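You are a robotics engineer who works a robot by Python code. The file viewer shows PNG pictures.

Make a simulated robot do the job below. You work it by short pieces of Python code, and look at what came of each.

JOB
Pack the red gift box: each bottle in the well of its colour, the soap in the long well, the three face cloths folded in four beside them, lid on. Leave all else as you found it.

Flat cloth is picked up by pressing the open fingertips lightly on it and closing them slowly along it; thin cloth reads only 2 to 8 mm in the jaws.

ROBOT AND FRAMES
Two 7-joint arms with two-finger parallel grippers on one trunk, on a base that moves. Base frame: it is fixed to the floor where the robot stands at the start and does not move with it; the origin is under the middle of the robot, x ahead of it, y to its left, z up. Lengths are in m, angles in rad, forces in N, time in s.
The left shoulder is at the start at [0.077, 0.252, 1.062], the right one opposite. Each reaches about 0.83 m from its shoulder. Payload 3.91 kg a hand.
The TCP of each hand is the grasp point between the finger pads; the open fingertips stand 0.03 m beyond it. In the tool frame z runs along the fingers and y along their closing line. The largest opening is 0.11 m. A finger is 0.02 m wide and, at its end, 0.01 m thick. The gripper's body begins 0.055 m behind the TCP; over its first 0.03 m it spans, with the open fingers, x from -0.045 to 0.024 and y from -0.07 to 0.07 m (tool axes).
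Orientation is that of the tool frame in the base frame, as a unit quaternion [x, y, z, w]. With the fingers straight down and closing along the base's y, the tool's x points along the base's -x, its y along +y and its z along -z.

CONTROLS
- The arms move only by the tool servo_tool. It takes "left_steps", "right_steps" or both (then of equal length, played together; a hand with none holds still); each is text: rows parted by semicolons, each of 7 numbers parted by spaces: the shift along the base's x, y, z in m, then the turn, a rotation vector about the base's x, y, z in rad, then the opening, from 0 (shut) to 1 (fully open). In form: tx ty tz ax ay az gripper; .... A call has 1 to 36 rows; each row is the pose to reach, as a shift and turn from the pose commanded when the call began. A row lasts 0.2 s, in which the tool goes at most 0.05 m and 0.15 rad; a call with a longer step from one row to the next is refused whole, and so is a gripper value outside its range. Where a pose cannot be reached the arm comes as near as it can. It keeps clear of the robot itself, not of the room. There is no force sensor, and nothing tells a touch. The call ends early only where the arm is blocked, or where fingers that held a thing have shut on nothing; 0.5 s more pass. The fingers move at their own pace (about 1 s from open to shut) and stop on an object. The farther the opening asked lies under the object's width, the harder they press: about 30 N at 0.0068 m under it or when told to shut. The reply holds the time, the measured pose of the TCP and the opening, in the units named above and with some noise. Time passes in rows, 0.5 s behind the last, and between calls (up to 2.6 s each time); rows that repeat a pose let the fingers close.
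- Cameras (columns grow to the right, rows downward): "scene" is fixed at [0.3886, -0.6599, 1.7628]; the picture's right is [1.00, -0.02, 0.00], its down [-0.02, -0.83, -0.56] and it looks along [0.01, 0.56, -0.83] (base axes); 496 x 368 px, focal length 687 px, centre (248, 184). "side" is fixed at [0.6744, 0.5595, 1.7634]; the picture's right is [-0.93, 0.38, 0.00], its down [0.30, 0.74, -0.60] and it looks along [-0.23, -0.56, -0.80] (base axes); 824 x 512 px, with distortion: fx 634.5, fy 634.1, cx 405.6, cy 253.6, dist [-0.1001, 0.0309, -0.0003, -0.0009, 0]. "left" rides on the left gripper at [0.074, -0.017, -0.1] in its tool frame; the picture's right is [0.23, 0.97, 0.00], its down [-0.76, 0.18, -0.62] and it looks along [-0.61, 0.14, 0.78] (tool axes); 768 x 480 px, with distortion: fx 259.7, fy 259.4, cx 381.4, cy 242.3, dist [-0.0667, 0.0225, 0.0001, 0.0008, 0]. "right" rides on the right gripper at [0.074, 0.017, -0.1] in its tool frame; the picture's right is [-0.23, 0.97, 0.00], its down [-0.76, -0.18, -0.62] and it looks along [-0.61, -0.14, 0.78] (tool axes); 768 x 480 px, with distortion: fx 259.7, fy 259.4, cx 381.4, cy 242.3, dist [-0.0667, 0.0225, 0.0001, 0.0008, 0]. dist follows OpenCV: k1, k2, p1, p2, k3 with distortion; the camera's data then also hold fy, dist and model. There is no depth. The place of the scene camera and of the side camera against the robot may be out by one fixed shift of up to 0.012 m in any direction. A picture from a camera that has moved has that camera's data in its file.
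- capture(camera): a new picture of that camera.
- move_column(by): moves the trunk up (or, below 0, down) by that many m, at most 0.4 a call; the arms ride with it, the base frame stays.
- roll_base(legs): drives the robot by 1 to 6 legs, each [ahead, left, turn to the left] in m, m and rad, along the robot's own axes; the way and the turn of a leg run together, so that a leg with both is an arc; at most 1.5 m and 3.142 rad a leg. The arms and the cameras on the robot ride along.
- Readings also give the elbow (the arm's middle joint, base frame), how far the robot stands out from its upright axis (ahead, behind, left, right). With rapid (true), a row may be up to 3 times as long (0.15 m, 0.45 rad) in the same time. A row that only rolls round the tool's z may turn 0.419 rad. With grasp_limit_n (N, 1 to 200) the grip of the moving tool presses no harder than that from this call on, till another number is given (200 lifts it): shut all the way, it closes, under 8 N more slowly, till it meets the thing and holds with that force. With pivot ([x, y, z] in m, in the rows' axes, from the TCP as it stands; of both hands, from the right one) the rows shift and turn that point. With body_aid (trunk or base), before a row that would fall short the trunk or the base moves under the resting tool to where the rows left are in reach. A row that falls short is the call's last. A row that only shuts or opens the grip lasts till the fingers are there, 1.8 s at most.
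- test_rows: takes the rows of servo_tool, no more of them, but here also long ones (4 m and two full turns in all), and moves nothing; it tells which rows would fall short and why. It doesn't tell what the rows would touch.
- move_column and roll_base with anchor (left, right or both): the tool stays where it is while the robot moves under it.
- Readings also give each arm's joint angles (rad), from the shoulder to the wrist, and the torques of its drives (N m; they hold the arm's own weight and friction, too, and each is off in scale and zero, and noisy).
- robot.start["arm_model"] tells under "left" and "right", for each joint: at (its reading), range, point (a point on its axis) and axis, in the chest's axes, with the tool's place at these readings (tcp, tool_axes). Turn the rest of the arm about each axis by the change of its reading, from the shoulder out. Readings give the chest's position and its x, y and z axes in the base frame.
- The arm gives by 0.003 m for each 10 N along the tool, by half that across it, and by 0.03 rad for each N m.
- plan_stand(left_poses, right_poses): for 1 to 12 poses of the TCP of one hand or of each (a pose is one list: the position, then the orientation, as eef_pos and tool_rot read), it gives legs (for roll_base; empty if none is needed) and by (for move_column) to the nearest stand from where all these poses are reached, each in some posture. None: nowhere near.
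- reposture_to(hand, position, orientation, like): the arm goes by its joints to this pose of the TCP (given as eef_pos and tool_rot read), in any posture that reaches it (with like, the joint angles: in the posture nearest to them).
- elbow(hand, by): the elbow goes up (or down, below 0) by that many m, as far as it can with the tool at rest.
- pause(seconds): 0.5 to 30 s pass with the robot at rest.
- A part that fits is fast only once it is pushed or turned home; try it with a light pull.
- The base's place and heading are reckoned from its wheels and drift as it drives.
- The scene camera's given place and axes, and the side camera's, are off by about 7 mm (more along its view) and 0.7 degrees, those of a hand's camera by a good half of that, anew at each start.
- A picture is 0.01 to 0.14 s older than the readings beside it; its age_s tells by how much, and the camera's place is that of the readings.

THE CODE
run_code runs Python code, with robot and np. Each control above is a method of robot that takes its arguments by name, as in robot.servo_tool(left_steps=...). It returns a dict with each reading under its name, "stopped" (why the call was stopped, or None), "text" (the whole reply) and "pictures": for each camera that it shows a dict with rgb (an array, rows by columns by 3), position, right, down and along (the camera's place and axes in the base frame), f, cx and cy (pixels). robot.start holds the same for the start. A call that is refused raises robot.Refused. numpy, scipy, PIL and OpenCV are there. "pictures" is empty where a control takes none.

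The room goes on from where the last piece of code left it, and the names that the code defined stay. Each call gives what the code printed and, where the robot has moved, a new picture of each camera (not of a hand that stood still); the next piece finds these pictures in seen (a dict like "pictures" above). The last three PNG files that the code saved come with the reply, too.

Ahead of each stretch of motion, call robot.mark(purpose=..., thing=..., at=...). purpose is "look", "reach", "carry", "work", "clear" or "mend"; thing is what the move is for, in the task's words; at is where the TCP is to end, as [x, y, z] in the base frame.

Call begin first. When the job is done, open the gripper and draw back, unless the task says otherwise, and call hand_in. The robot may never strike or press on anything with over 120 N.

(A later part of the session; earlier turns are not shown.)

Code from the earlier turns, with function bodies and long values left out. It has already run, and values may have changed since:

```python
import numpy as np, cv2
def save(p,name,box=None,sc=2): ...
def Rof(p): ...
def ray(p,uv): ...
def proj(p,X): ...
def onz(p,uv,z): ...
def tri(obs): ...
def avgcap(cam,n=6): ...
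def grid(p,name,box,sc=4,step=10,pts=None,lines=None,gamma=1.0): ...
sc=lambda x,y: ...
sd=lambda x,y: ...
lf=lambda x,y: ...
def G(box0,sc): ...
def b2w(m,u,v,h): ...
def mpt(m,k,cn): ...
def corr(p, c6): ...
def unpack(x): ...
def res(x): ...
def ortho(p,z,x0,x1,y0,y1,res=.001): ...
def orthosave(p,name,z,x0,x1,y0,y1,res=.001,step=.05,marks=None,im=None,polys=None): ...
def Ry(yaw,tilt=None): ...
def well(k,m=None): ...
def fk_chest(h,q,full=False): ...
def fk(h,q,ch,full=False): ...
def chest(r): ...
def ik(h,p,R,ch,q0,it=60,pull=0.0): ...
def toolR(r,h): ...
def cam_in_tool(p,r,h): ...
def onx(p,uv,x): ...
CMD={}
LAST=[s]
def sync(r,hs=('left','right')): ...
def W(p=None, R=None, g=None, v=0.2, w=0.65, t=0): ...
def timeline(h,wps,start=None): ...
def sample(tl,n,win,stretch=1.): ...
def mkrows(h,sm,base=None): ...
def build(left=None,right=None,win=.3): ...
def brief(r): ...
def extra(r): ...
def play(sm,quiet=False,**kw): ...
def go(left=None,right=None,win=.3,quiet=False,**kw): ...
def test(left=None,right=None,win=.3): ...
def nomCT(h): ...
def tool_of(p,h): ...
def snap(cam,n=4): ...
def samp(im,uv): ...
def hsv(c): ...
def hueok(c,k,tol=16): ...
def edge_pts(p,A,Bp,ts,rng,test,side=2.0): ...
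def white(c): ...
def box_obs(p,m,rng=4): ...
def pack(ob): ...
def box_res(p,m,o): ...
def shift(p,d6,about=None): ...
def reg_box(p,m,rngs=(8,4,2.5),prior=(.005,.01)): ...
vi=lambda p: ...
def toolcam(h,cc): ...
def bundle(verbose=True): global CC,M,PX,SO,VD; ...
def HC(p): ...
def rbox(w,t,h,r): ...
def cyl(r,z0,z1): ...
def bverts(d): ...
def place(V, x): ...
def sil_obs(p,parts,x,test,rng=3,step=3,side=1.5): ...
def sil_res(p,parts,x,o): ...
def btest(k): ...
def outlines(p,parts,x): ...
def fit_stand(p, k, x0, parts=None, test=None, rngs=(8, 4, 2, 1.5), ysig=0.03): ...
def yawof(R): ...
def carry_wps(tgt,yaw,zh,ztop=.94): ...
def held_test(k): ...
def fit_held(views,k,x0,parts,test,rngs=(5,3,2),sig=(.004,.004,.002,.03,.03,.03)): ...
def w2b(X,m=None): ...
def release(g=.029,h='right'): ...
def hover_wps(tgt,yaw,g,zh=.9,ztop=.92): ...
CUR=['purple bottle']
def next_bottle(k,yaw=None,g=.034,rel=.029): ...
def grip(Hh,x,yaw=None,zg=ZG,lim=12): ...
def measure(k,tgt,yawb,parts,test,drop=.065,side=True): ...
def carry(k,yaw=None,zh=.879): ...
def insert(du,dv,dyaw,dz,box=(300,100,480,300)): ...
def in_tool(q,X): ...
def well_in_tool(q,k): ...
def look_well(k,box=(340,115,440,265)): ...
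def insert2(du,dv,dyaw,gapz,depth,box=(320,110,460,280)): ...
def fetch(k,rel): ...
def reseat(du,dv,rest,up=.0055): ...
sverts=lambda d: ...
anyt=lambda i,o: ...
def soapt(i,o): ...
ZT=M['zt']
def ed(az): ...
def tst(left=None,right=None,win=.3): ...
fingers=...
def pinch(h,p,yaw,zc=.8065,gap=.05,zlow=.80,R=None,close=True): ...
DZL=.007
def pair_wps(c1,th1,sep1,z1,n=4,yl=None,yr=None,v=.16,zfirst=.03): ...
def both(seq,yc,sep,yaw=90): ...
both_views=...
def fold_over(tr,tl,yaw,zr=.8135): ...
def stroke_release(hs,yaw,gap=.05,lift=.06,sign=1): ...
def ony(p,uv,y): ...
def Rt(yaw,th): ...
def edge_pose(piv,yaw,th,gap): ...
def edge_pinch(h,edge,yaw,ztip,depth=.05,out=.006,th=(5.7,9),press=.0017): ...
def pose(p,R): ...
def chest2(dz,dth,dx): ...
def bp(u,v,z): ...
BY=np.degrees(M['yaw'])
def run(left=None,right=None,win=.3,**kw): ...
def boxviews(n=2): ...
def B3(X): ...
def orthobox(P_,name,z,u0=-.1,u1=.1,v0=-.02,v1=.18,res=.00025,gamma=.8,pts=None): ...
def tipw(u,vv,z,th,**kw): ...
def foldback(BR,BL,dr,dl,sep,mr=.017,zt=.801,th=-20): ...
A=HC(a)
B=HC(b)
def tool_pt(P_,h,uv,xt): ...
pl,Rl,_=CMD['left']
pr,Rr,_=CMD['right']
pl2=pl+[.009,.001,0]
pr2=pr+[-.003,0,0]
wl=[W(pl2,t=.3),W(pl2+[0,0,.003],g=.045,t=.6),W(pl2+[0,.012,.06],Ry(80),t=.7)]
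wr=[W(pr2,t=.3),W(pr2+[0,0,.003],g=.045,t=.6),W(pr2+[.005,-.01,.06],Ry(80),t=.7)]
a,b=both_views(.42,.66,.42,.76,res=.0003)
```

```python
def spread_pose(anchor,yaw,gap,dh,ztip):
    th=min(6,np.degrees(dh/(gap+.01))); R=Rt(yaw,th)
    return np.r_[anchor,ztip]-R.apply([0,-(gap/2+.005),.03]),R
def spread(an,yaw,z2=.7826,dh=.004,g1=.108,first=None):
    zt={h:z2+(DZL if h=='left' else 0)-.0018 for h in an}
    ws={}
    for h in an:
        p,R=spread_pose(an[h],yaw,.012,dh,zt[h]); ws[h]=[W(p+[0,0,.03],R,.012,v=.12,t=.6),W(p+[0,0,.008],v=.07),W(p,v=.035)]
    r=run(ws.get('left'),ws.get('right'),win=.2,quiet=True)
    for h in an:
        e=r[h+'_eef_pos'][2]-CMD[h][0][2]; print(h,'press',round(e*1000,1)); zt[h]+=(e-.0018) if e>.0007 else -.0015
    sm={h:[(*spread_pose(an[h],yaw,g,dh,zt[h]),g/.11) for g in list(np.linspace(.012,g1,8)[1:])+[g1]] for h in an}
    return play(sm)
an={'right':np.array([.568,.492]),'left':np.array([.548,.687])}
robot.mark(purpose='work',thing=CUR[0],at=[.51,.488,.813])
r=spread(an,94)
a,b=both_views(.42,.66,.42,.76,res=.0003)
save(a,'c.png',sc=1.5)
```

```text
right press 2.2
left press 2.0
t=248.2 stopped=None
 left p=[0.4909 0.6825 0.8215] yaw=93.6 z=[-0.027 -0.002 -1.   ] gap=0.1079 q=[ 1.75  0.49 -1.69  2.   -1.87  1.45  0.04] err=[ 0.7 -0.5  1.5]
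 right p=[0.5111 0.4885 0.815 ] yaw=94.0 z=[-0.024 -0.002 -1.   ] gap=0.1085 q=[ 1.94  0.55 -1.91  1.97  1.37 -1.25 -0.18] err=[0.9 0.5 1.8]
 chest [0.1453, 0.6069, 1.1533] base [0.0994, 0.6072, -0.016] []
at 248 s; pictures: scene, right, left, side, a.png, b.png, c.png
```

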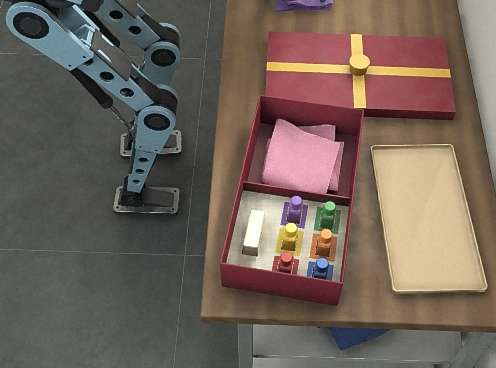

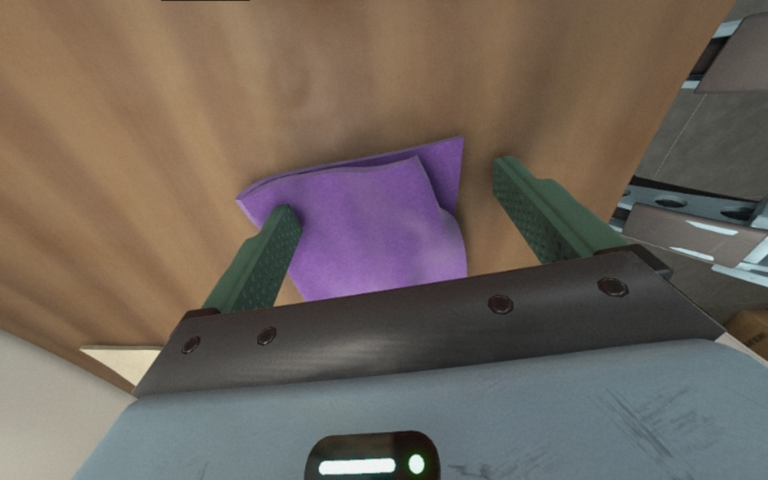

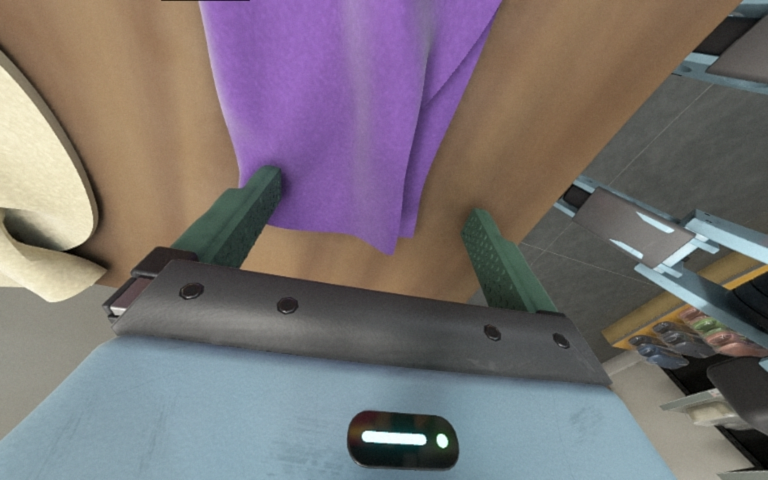

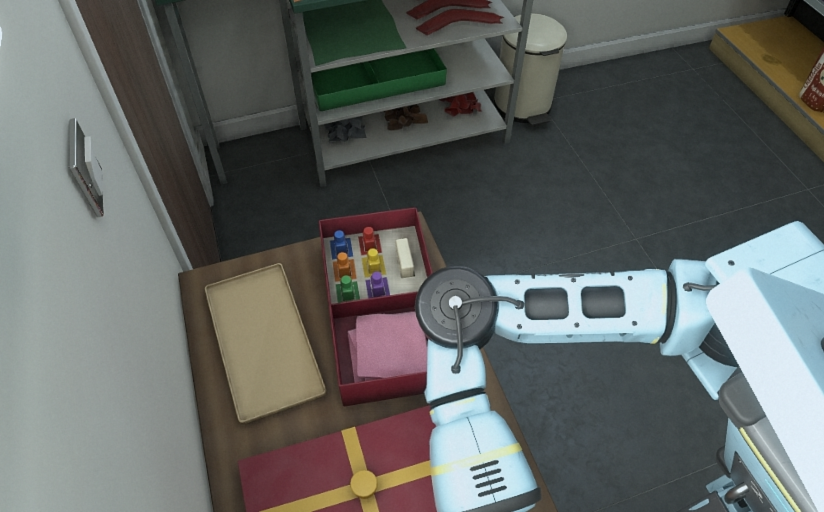

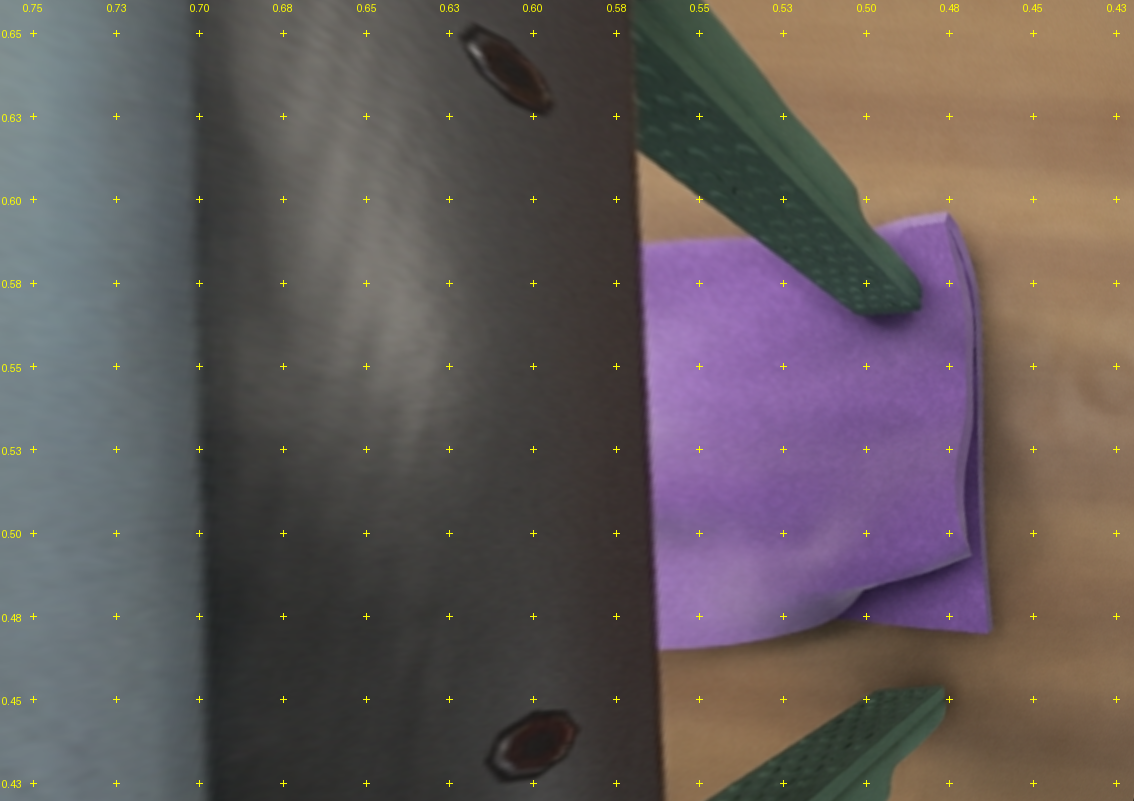

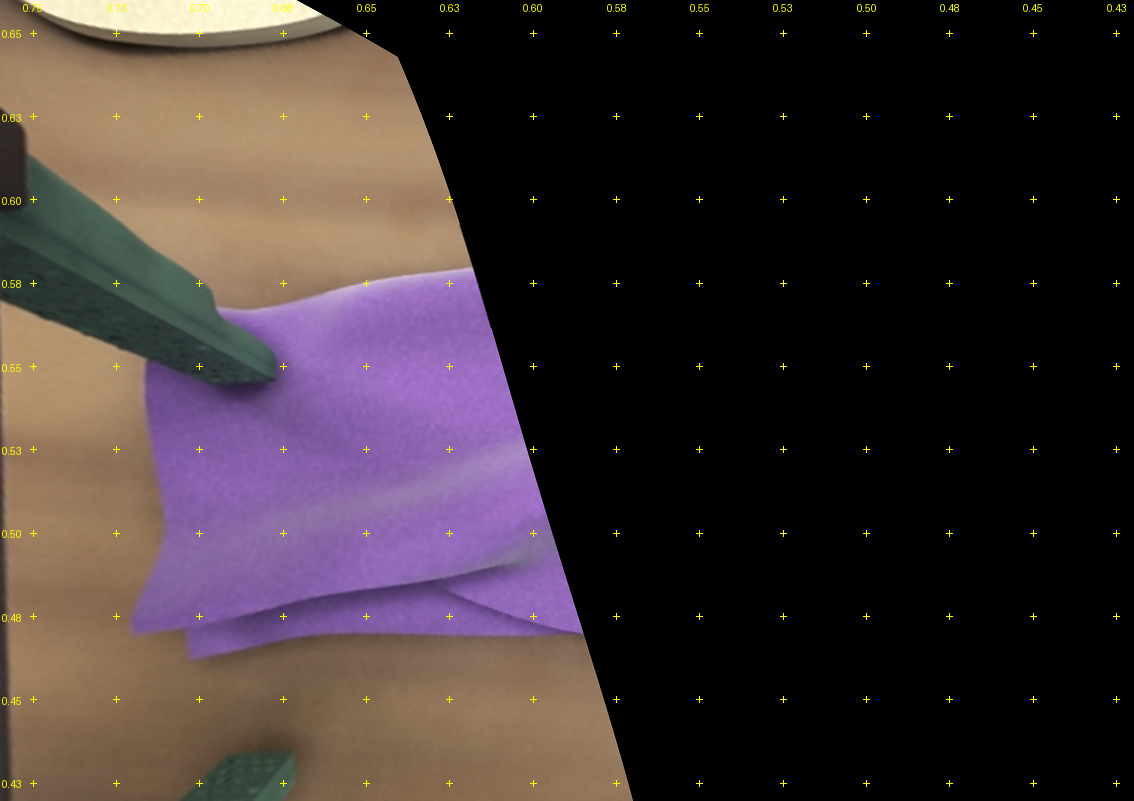

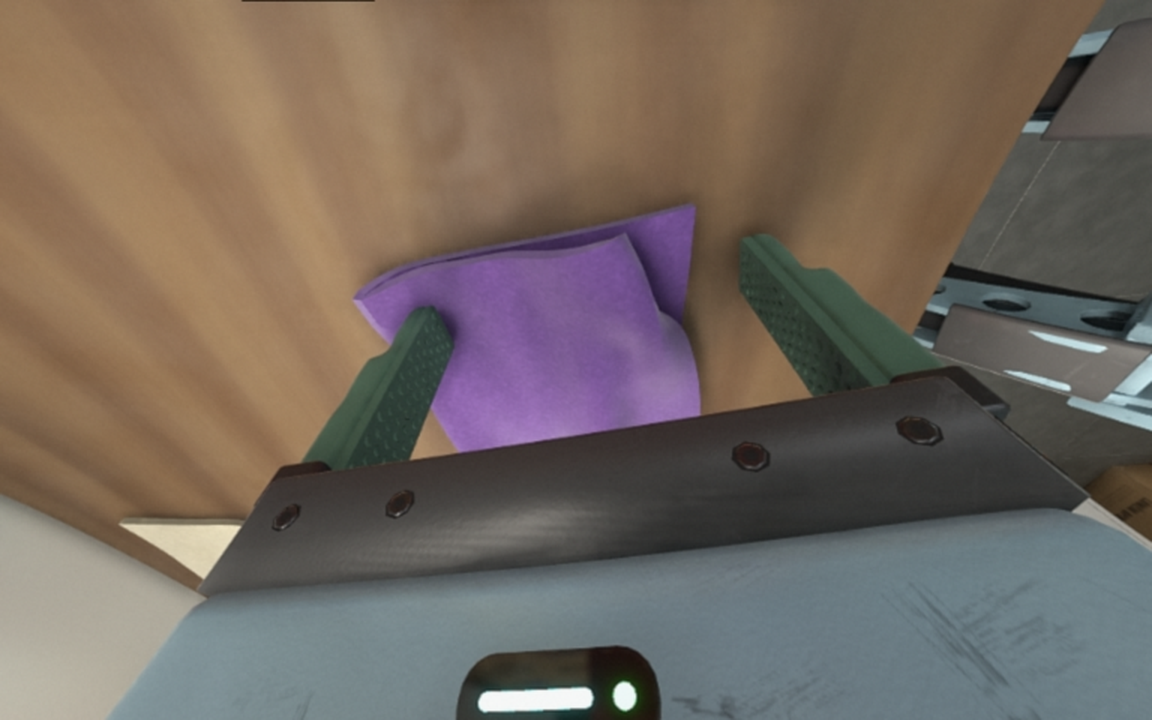

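```python
a=snap('right',10); b=snap('left',10); A=HC(a); B=HC(b); c=snap('scene',12)
grid(a,'a.png',(330,120,490,290),7,gamma=.8); grid(b,'b.png',(330,0,520,270),4.4,gamma=.8); grid(c,'c.png',(265,0,340,20),15,gamma=.7)
```

```text
at 248 s; pictures: a.png, b.png, c.png
```

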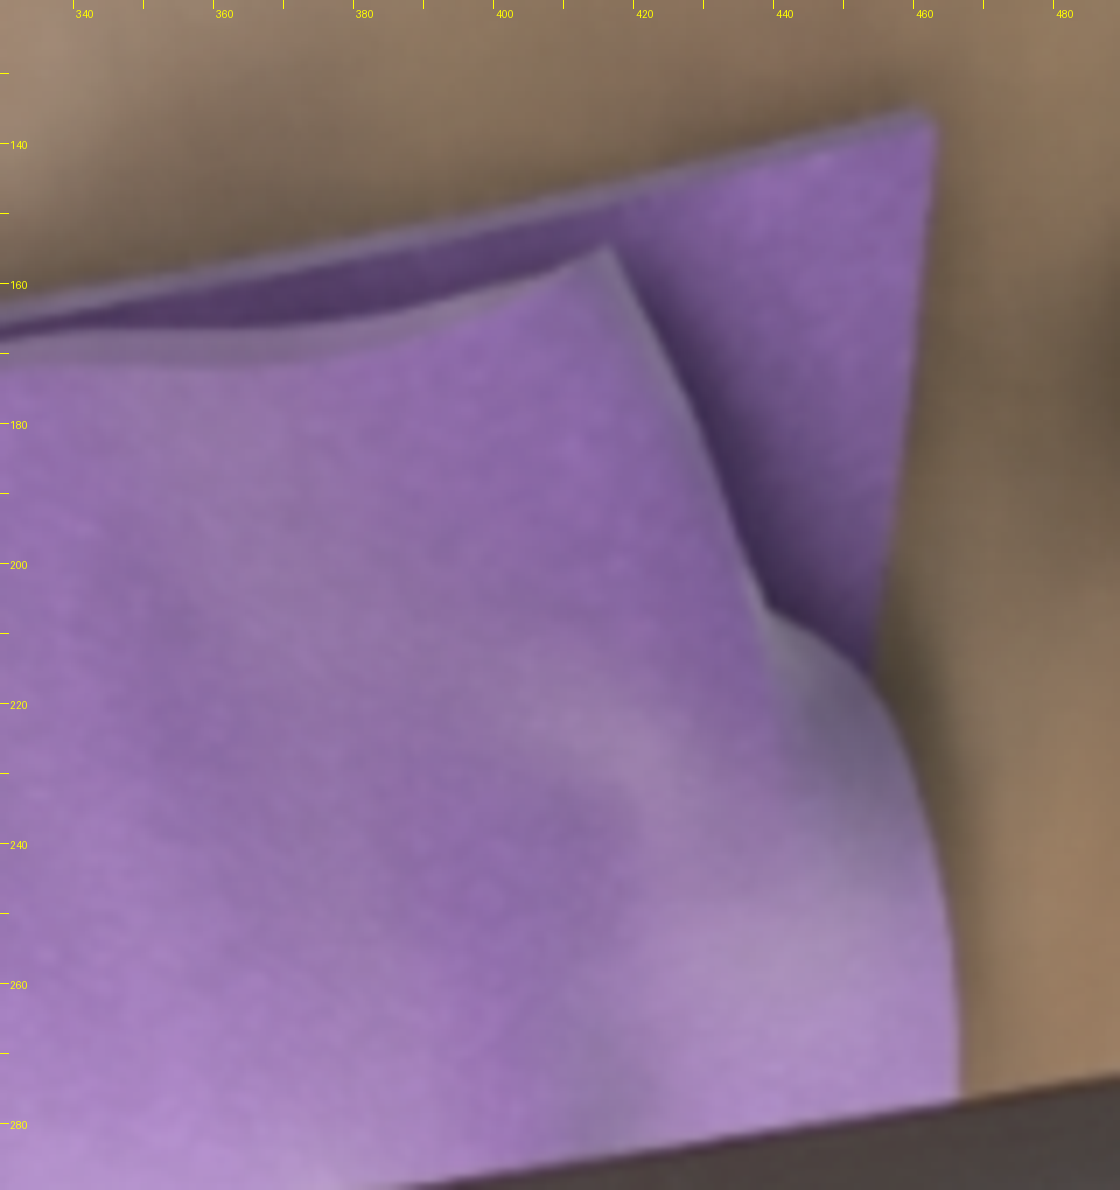

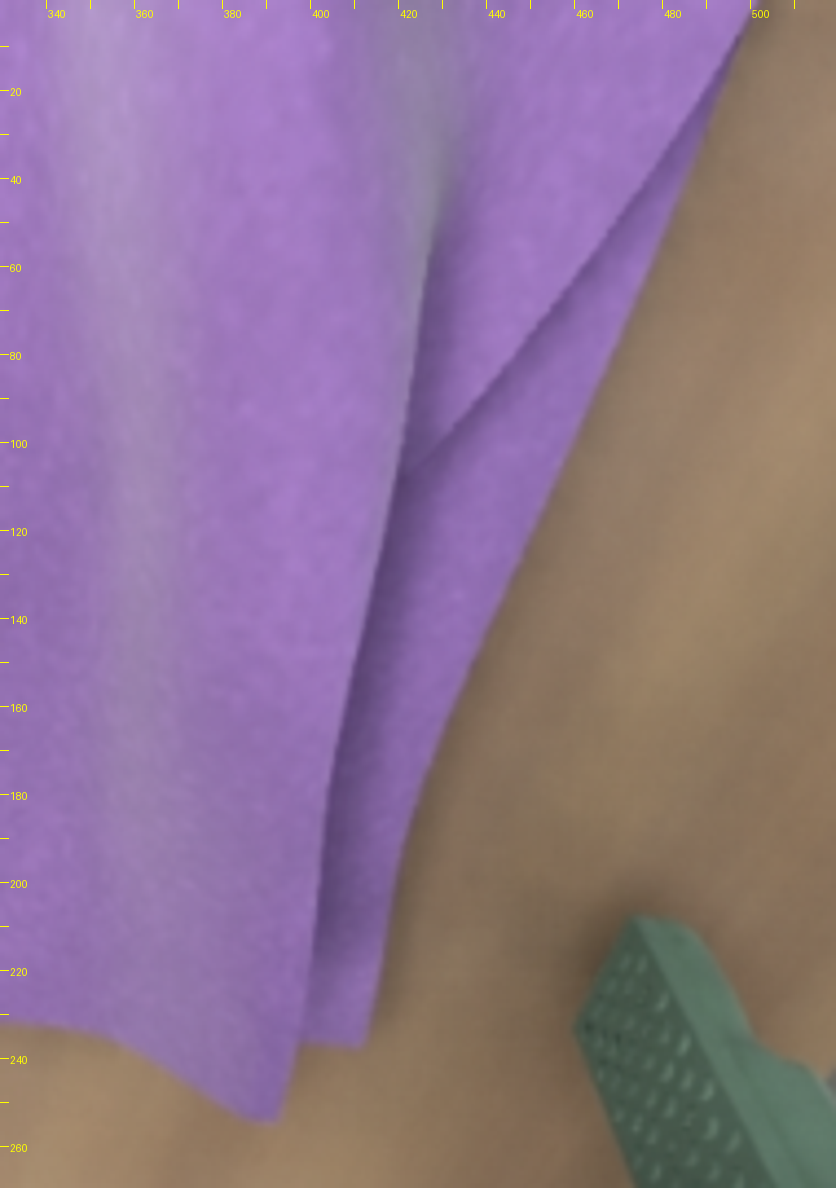

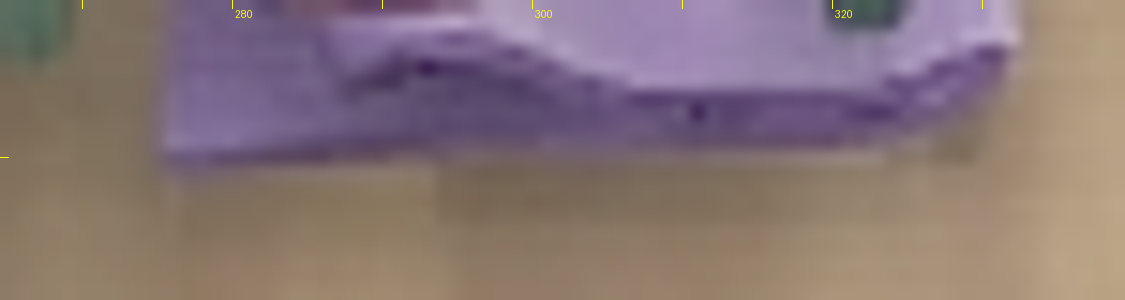

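```python
pl=CMD['left'][0]; pr=CMD['right'][0]
edge=np.array([.531,.4665]); YW=5
piv=np.r_[edge+.042*ed(YW+90),.7826]; p,R=edge_pose(piv,YW,6.5,.048)
wl=[W(pl+[0,0,.03],v=.1),W([.53,.75,.90],Ry(50),.07,v=.15,w=.7),W([.575,.80,.945],Ry(0),.06,v=.15,w=.7)]
wr=[W(pr+[0,0,.03],v=.1),W(p+[0,0,.055],Ry(50),.07,v=.15,w=.7),W(p+[0,0,.04],R,.048,v=.15,w=.7)]
robot.mark(purpose='reach',thing=CUR[0],at=[*map(float,p)])
r=run(wl,wr,win=.3)
a=snap('right',4); b=snap('left',4); A=HC(a); B=HC(b)
orthosave(A,'a.png',ZT+.007,.42,.66,.42,.76,res=.0003,step=.025,polys=fingers(edge+.018*ed(YW+90),YW,.048)); save(a,'b.png',(300,20,760,300),2.6); save(b,'c.png',(0,0,440,320),2.8)
```

```text
t=251.7 stopped=None
 left p=[0.575  0.8009 0.9455] yaw=-0.2 z=[ 0.006 -0.    -1.   ] gap=0.0607 q=[ 2.02  0.78 -1.6   1.94 -1.59  1.54 -1.98] err=[0.  0.9 0.5]
 right p=[0.5301 0.4811 0.8506] yaw=4.9 z=[-0.011  0.115 -0.993] gap=0.0476 q=[ 1.92  0.65 -1.78  1.99  1.42 -1.25  1.26] err=[ 0.4 -0.1  0.9]
 chest [0.1451, 0.6069, 1.1543] base [0.0994, 0.6072, -0.016] []
at 252 s; pictures: scene, right, left, side, a.png, b.png, c.png
```

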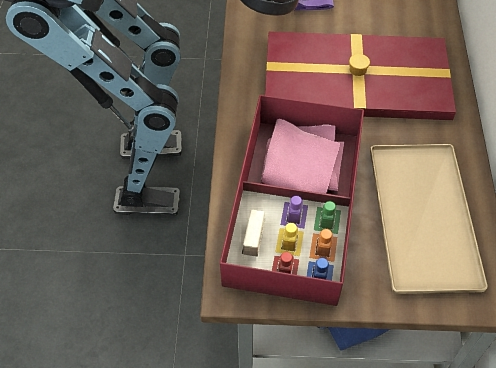

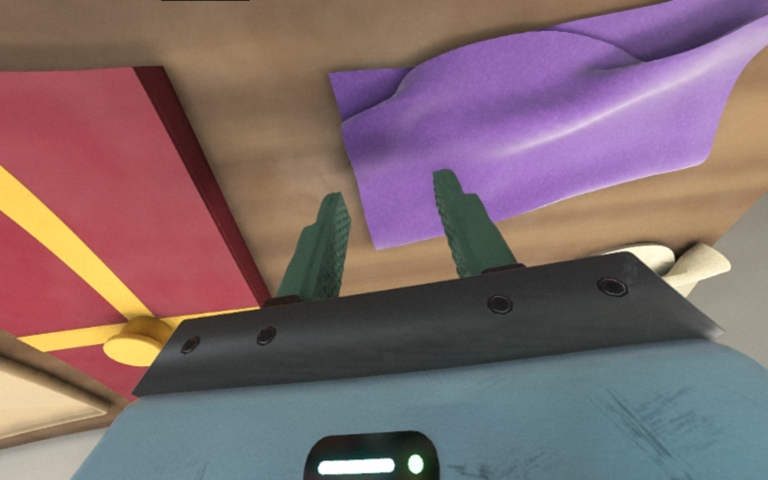

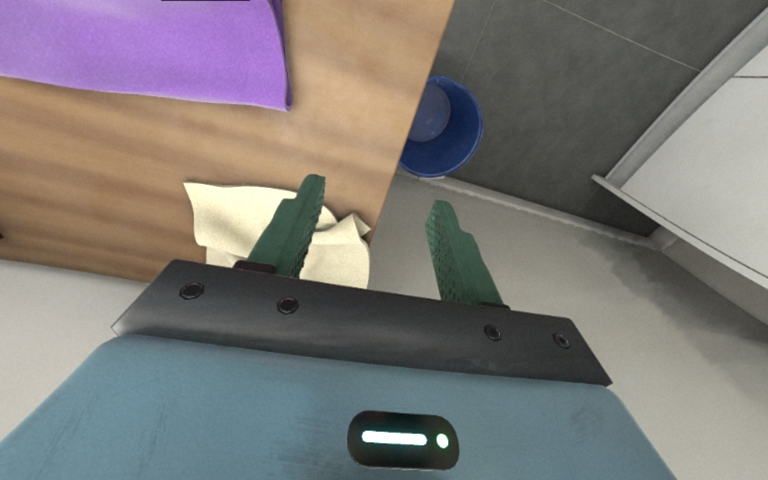

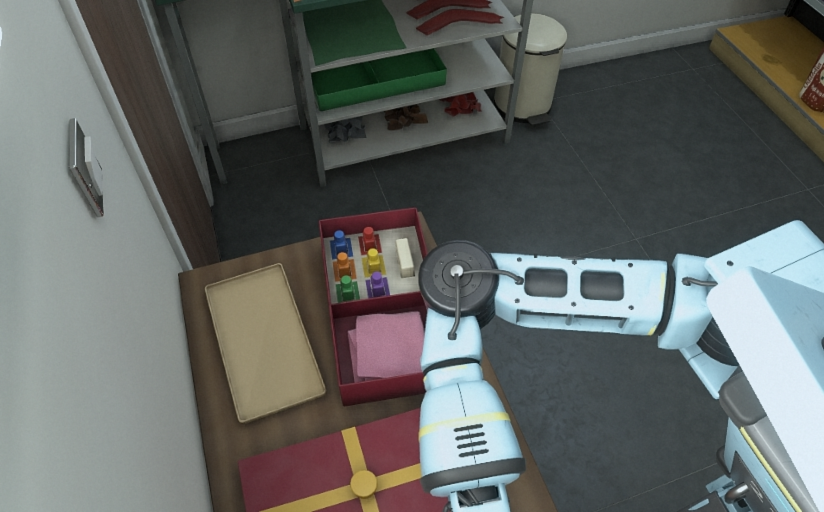

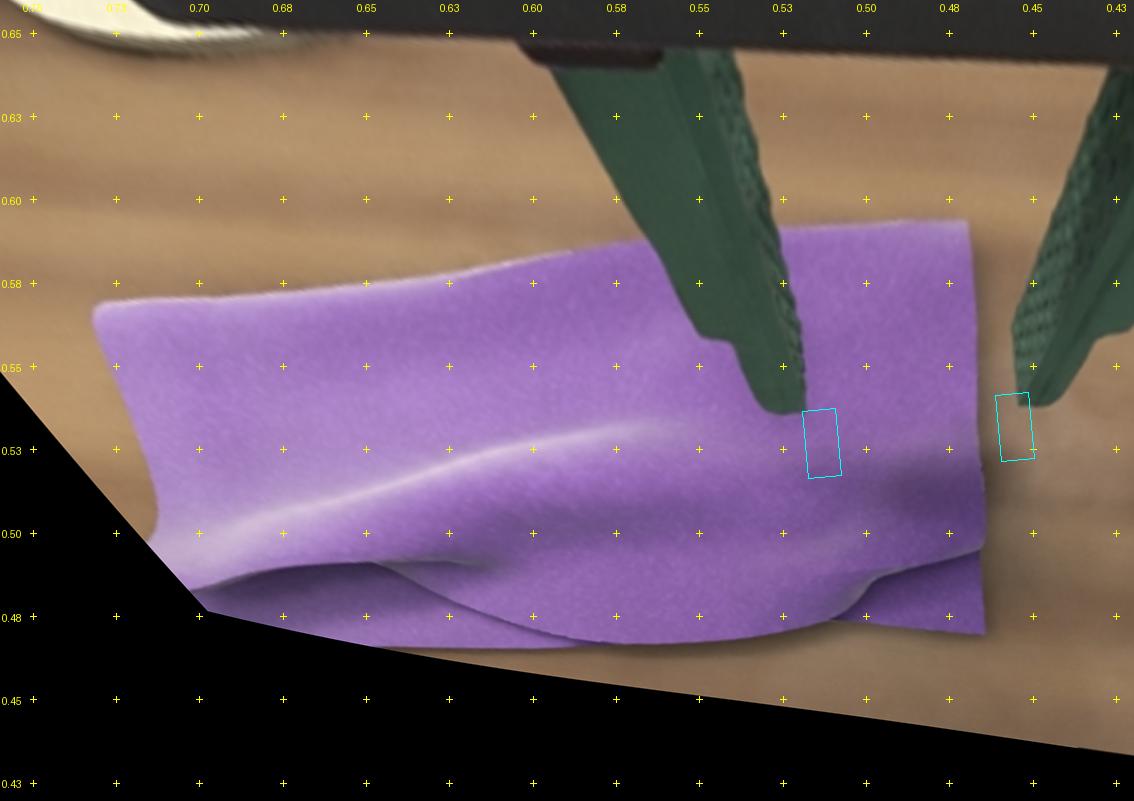

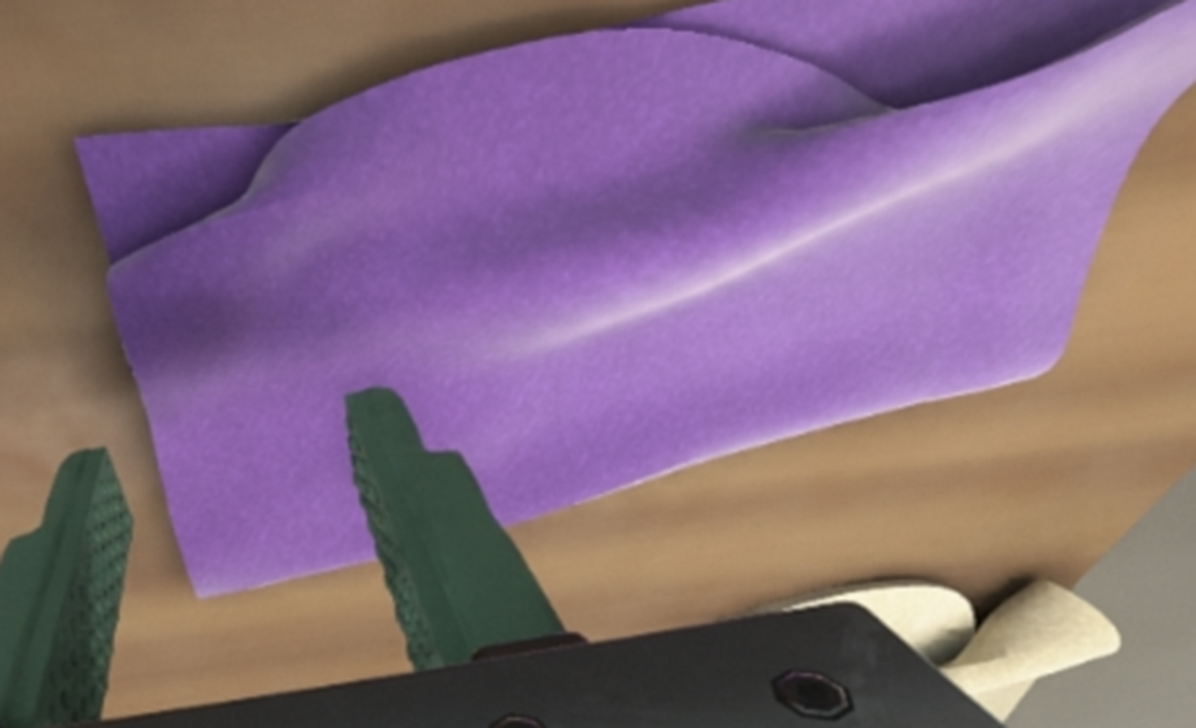

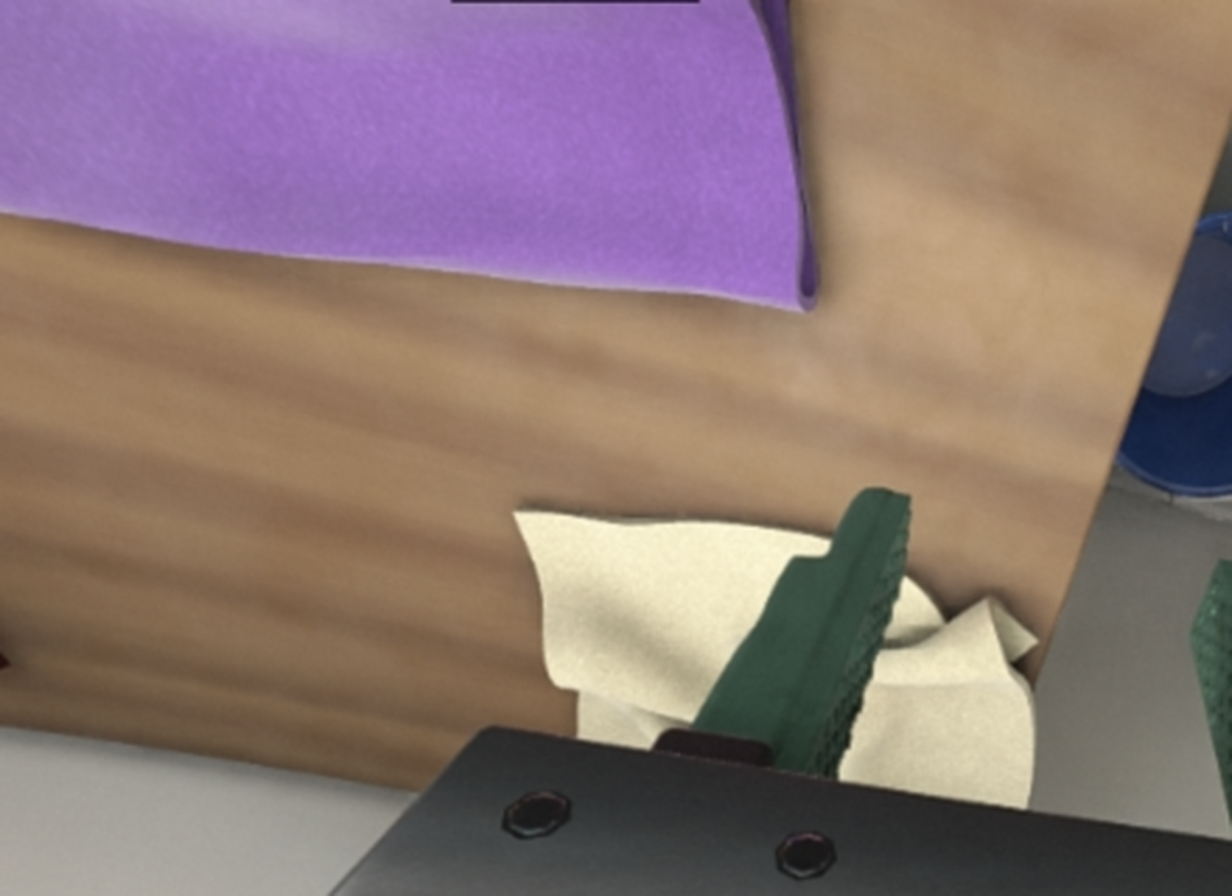

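```python
r=edge_pinch('right',[.534,.4655],3,.7826,depth=.044,th=(6.5,9))
b=snap('scene',4); grid(b,'c.png',(255,0,355,30),11,gamma=.8)
```

```text
press 2.3
t=255.1 stopped=None
 left p=[0.5746 0.8009 0.9452] yaw=-0.1 z=[ 0.006 -0.002 -1.   ] gap=0.0607 q=[ 2.02  0.78 -1.6   1.94 -1.59  1.54 -1.98] err=[-0.4  0.9  0.2]
 right p=[0.5331 0.4991 0.8132] yaw=3.0 z=[-0.006  0.165 -0.986] gap=0.0096 q=[ 1.84  0.61 -1.8   1.92  1.35 -1.15  1.28] err=[0.8 0.3 3.6]
 chest [0.1448, 0.6071, 1.1546] base [0.0994, 0.6072, -0.016] []
at 255 s; pictures: scene, right, side, a.png, b.png, c.png
```

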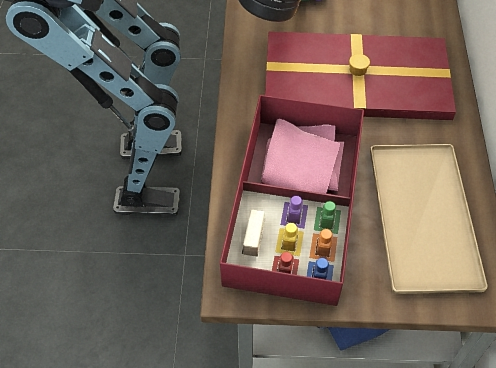

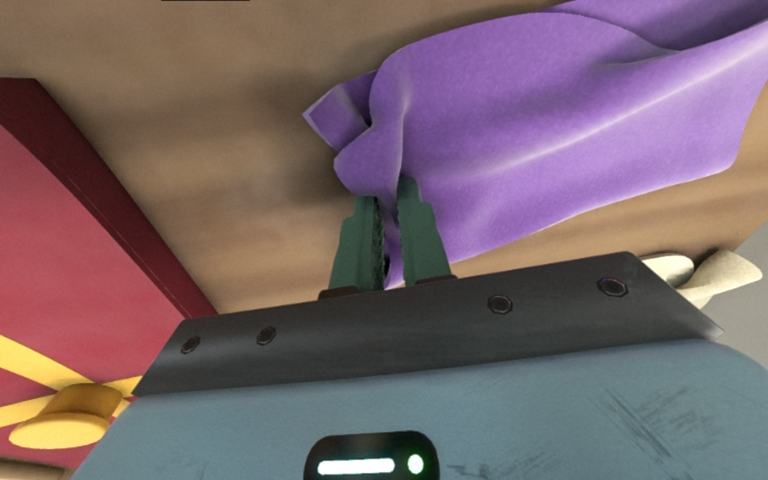

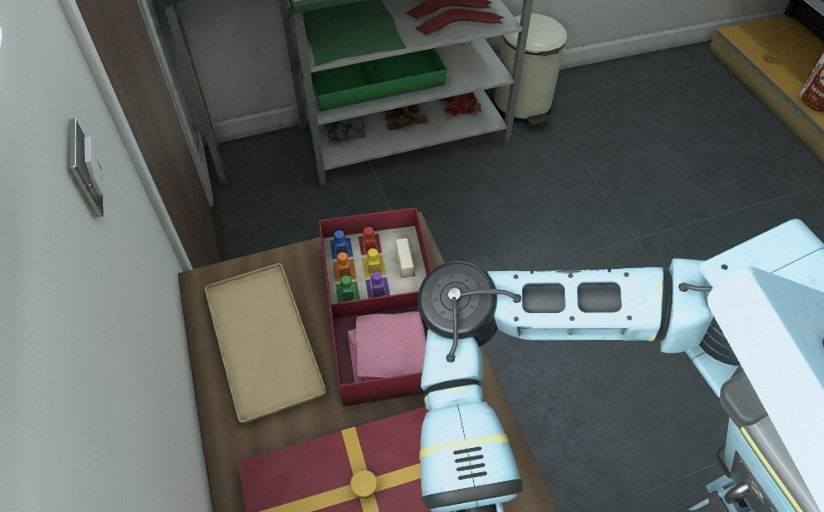

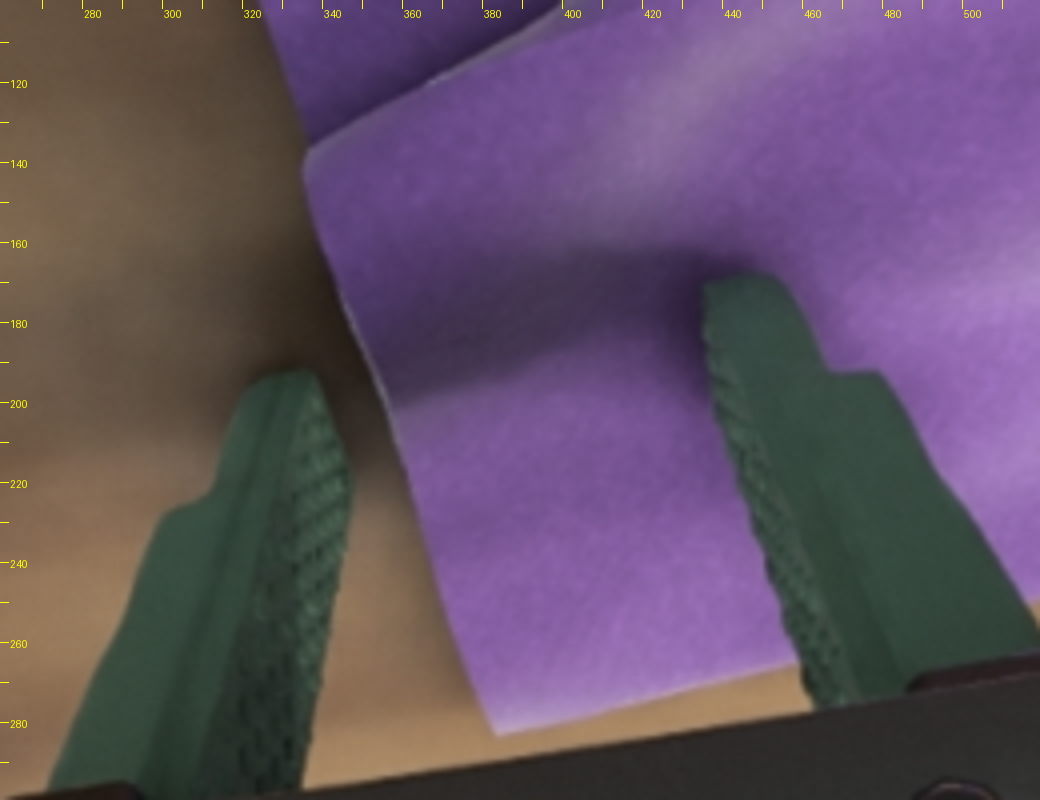

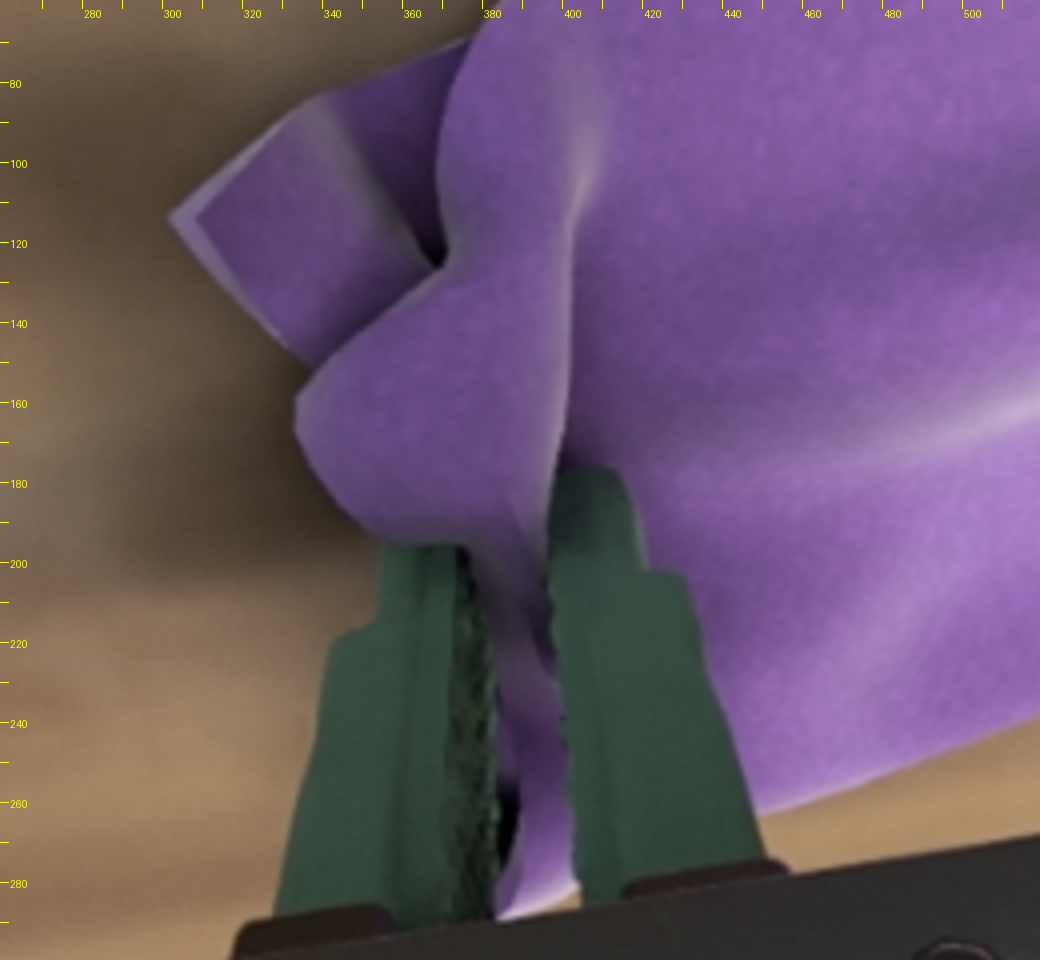

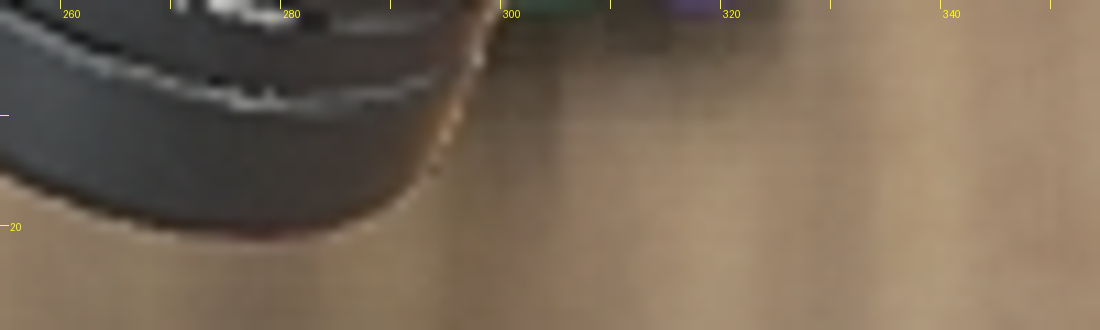

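```python
w1=[W([.533,.503,.85],Rt(3,6),v=.09),W([.53,.515,.96],Rt(1,2),v=.16),W([.522,.46,1.09],Ry(-2),v=.2),W([.512,.29,1.143],Ry(-8),v=.2),W(bp(0,.12,1.143),Ry(BY),v=.15)]
robot.mark(purpose='carry',thing=CUR[0],at=[*map(float,w1[-1]['p'])])
r=run(right=w1,win=.5)
a=snap('right',1); b=snap('side',1); c=snap('scene',1)
grid(a,'a.png',(220,20,560,300),3.4); grid(b,'b.png',(320,240,480,400),7,gamma=.8); grid(c,'c.png',(250,0,380,130),8,gamma=.8)
```

```text
t=260.0 stopped=None
 left p=[0.5749 0.8006 0.9452] yaw=-0.1 z=[ 0.006 -0.002 -1.   ] gap=0.0607 q=[ 2.02  0.78 -1.6   1.94 -1.59  1.54 -1.98] err=[-0.1  0.6  0.2]
 right p=[0.5059 0.0893 1.1434] yaw=-12.3 z=[-0.006  0.001 -1.   ] gap=0.0080 q=[ 2.67  1.38 -1.75  1.66  1.75 -2.02  0.52] err=[ 0.2 -0.4  0.4]
 chest [0.1451, 0.607, 1.1545] base [0.0994, 0.6072, -0.016] []
at 261 s; pictures: scene, right, side, a.png, b.png, c.png
```

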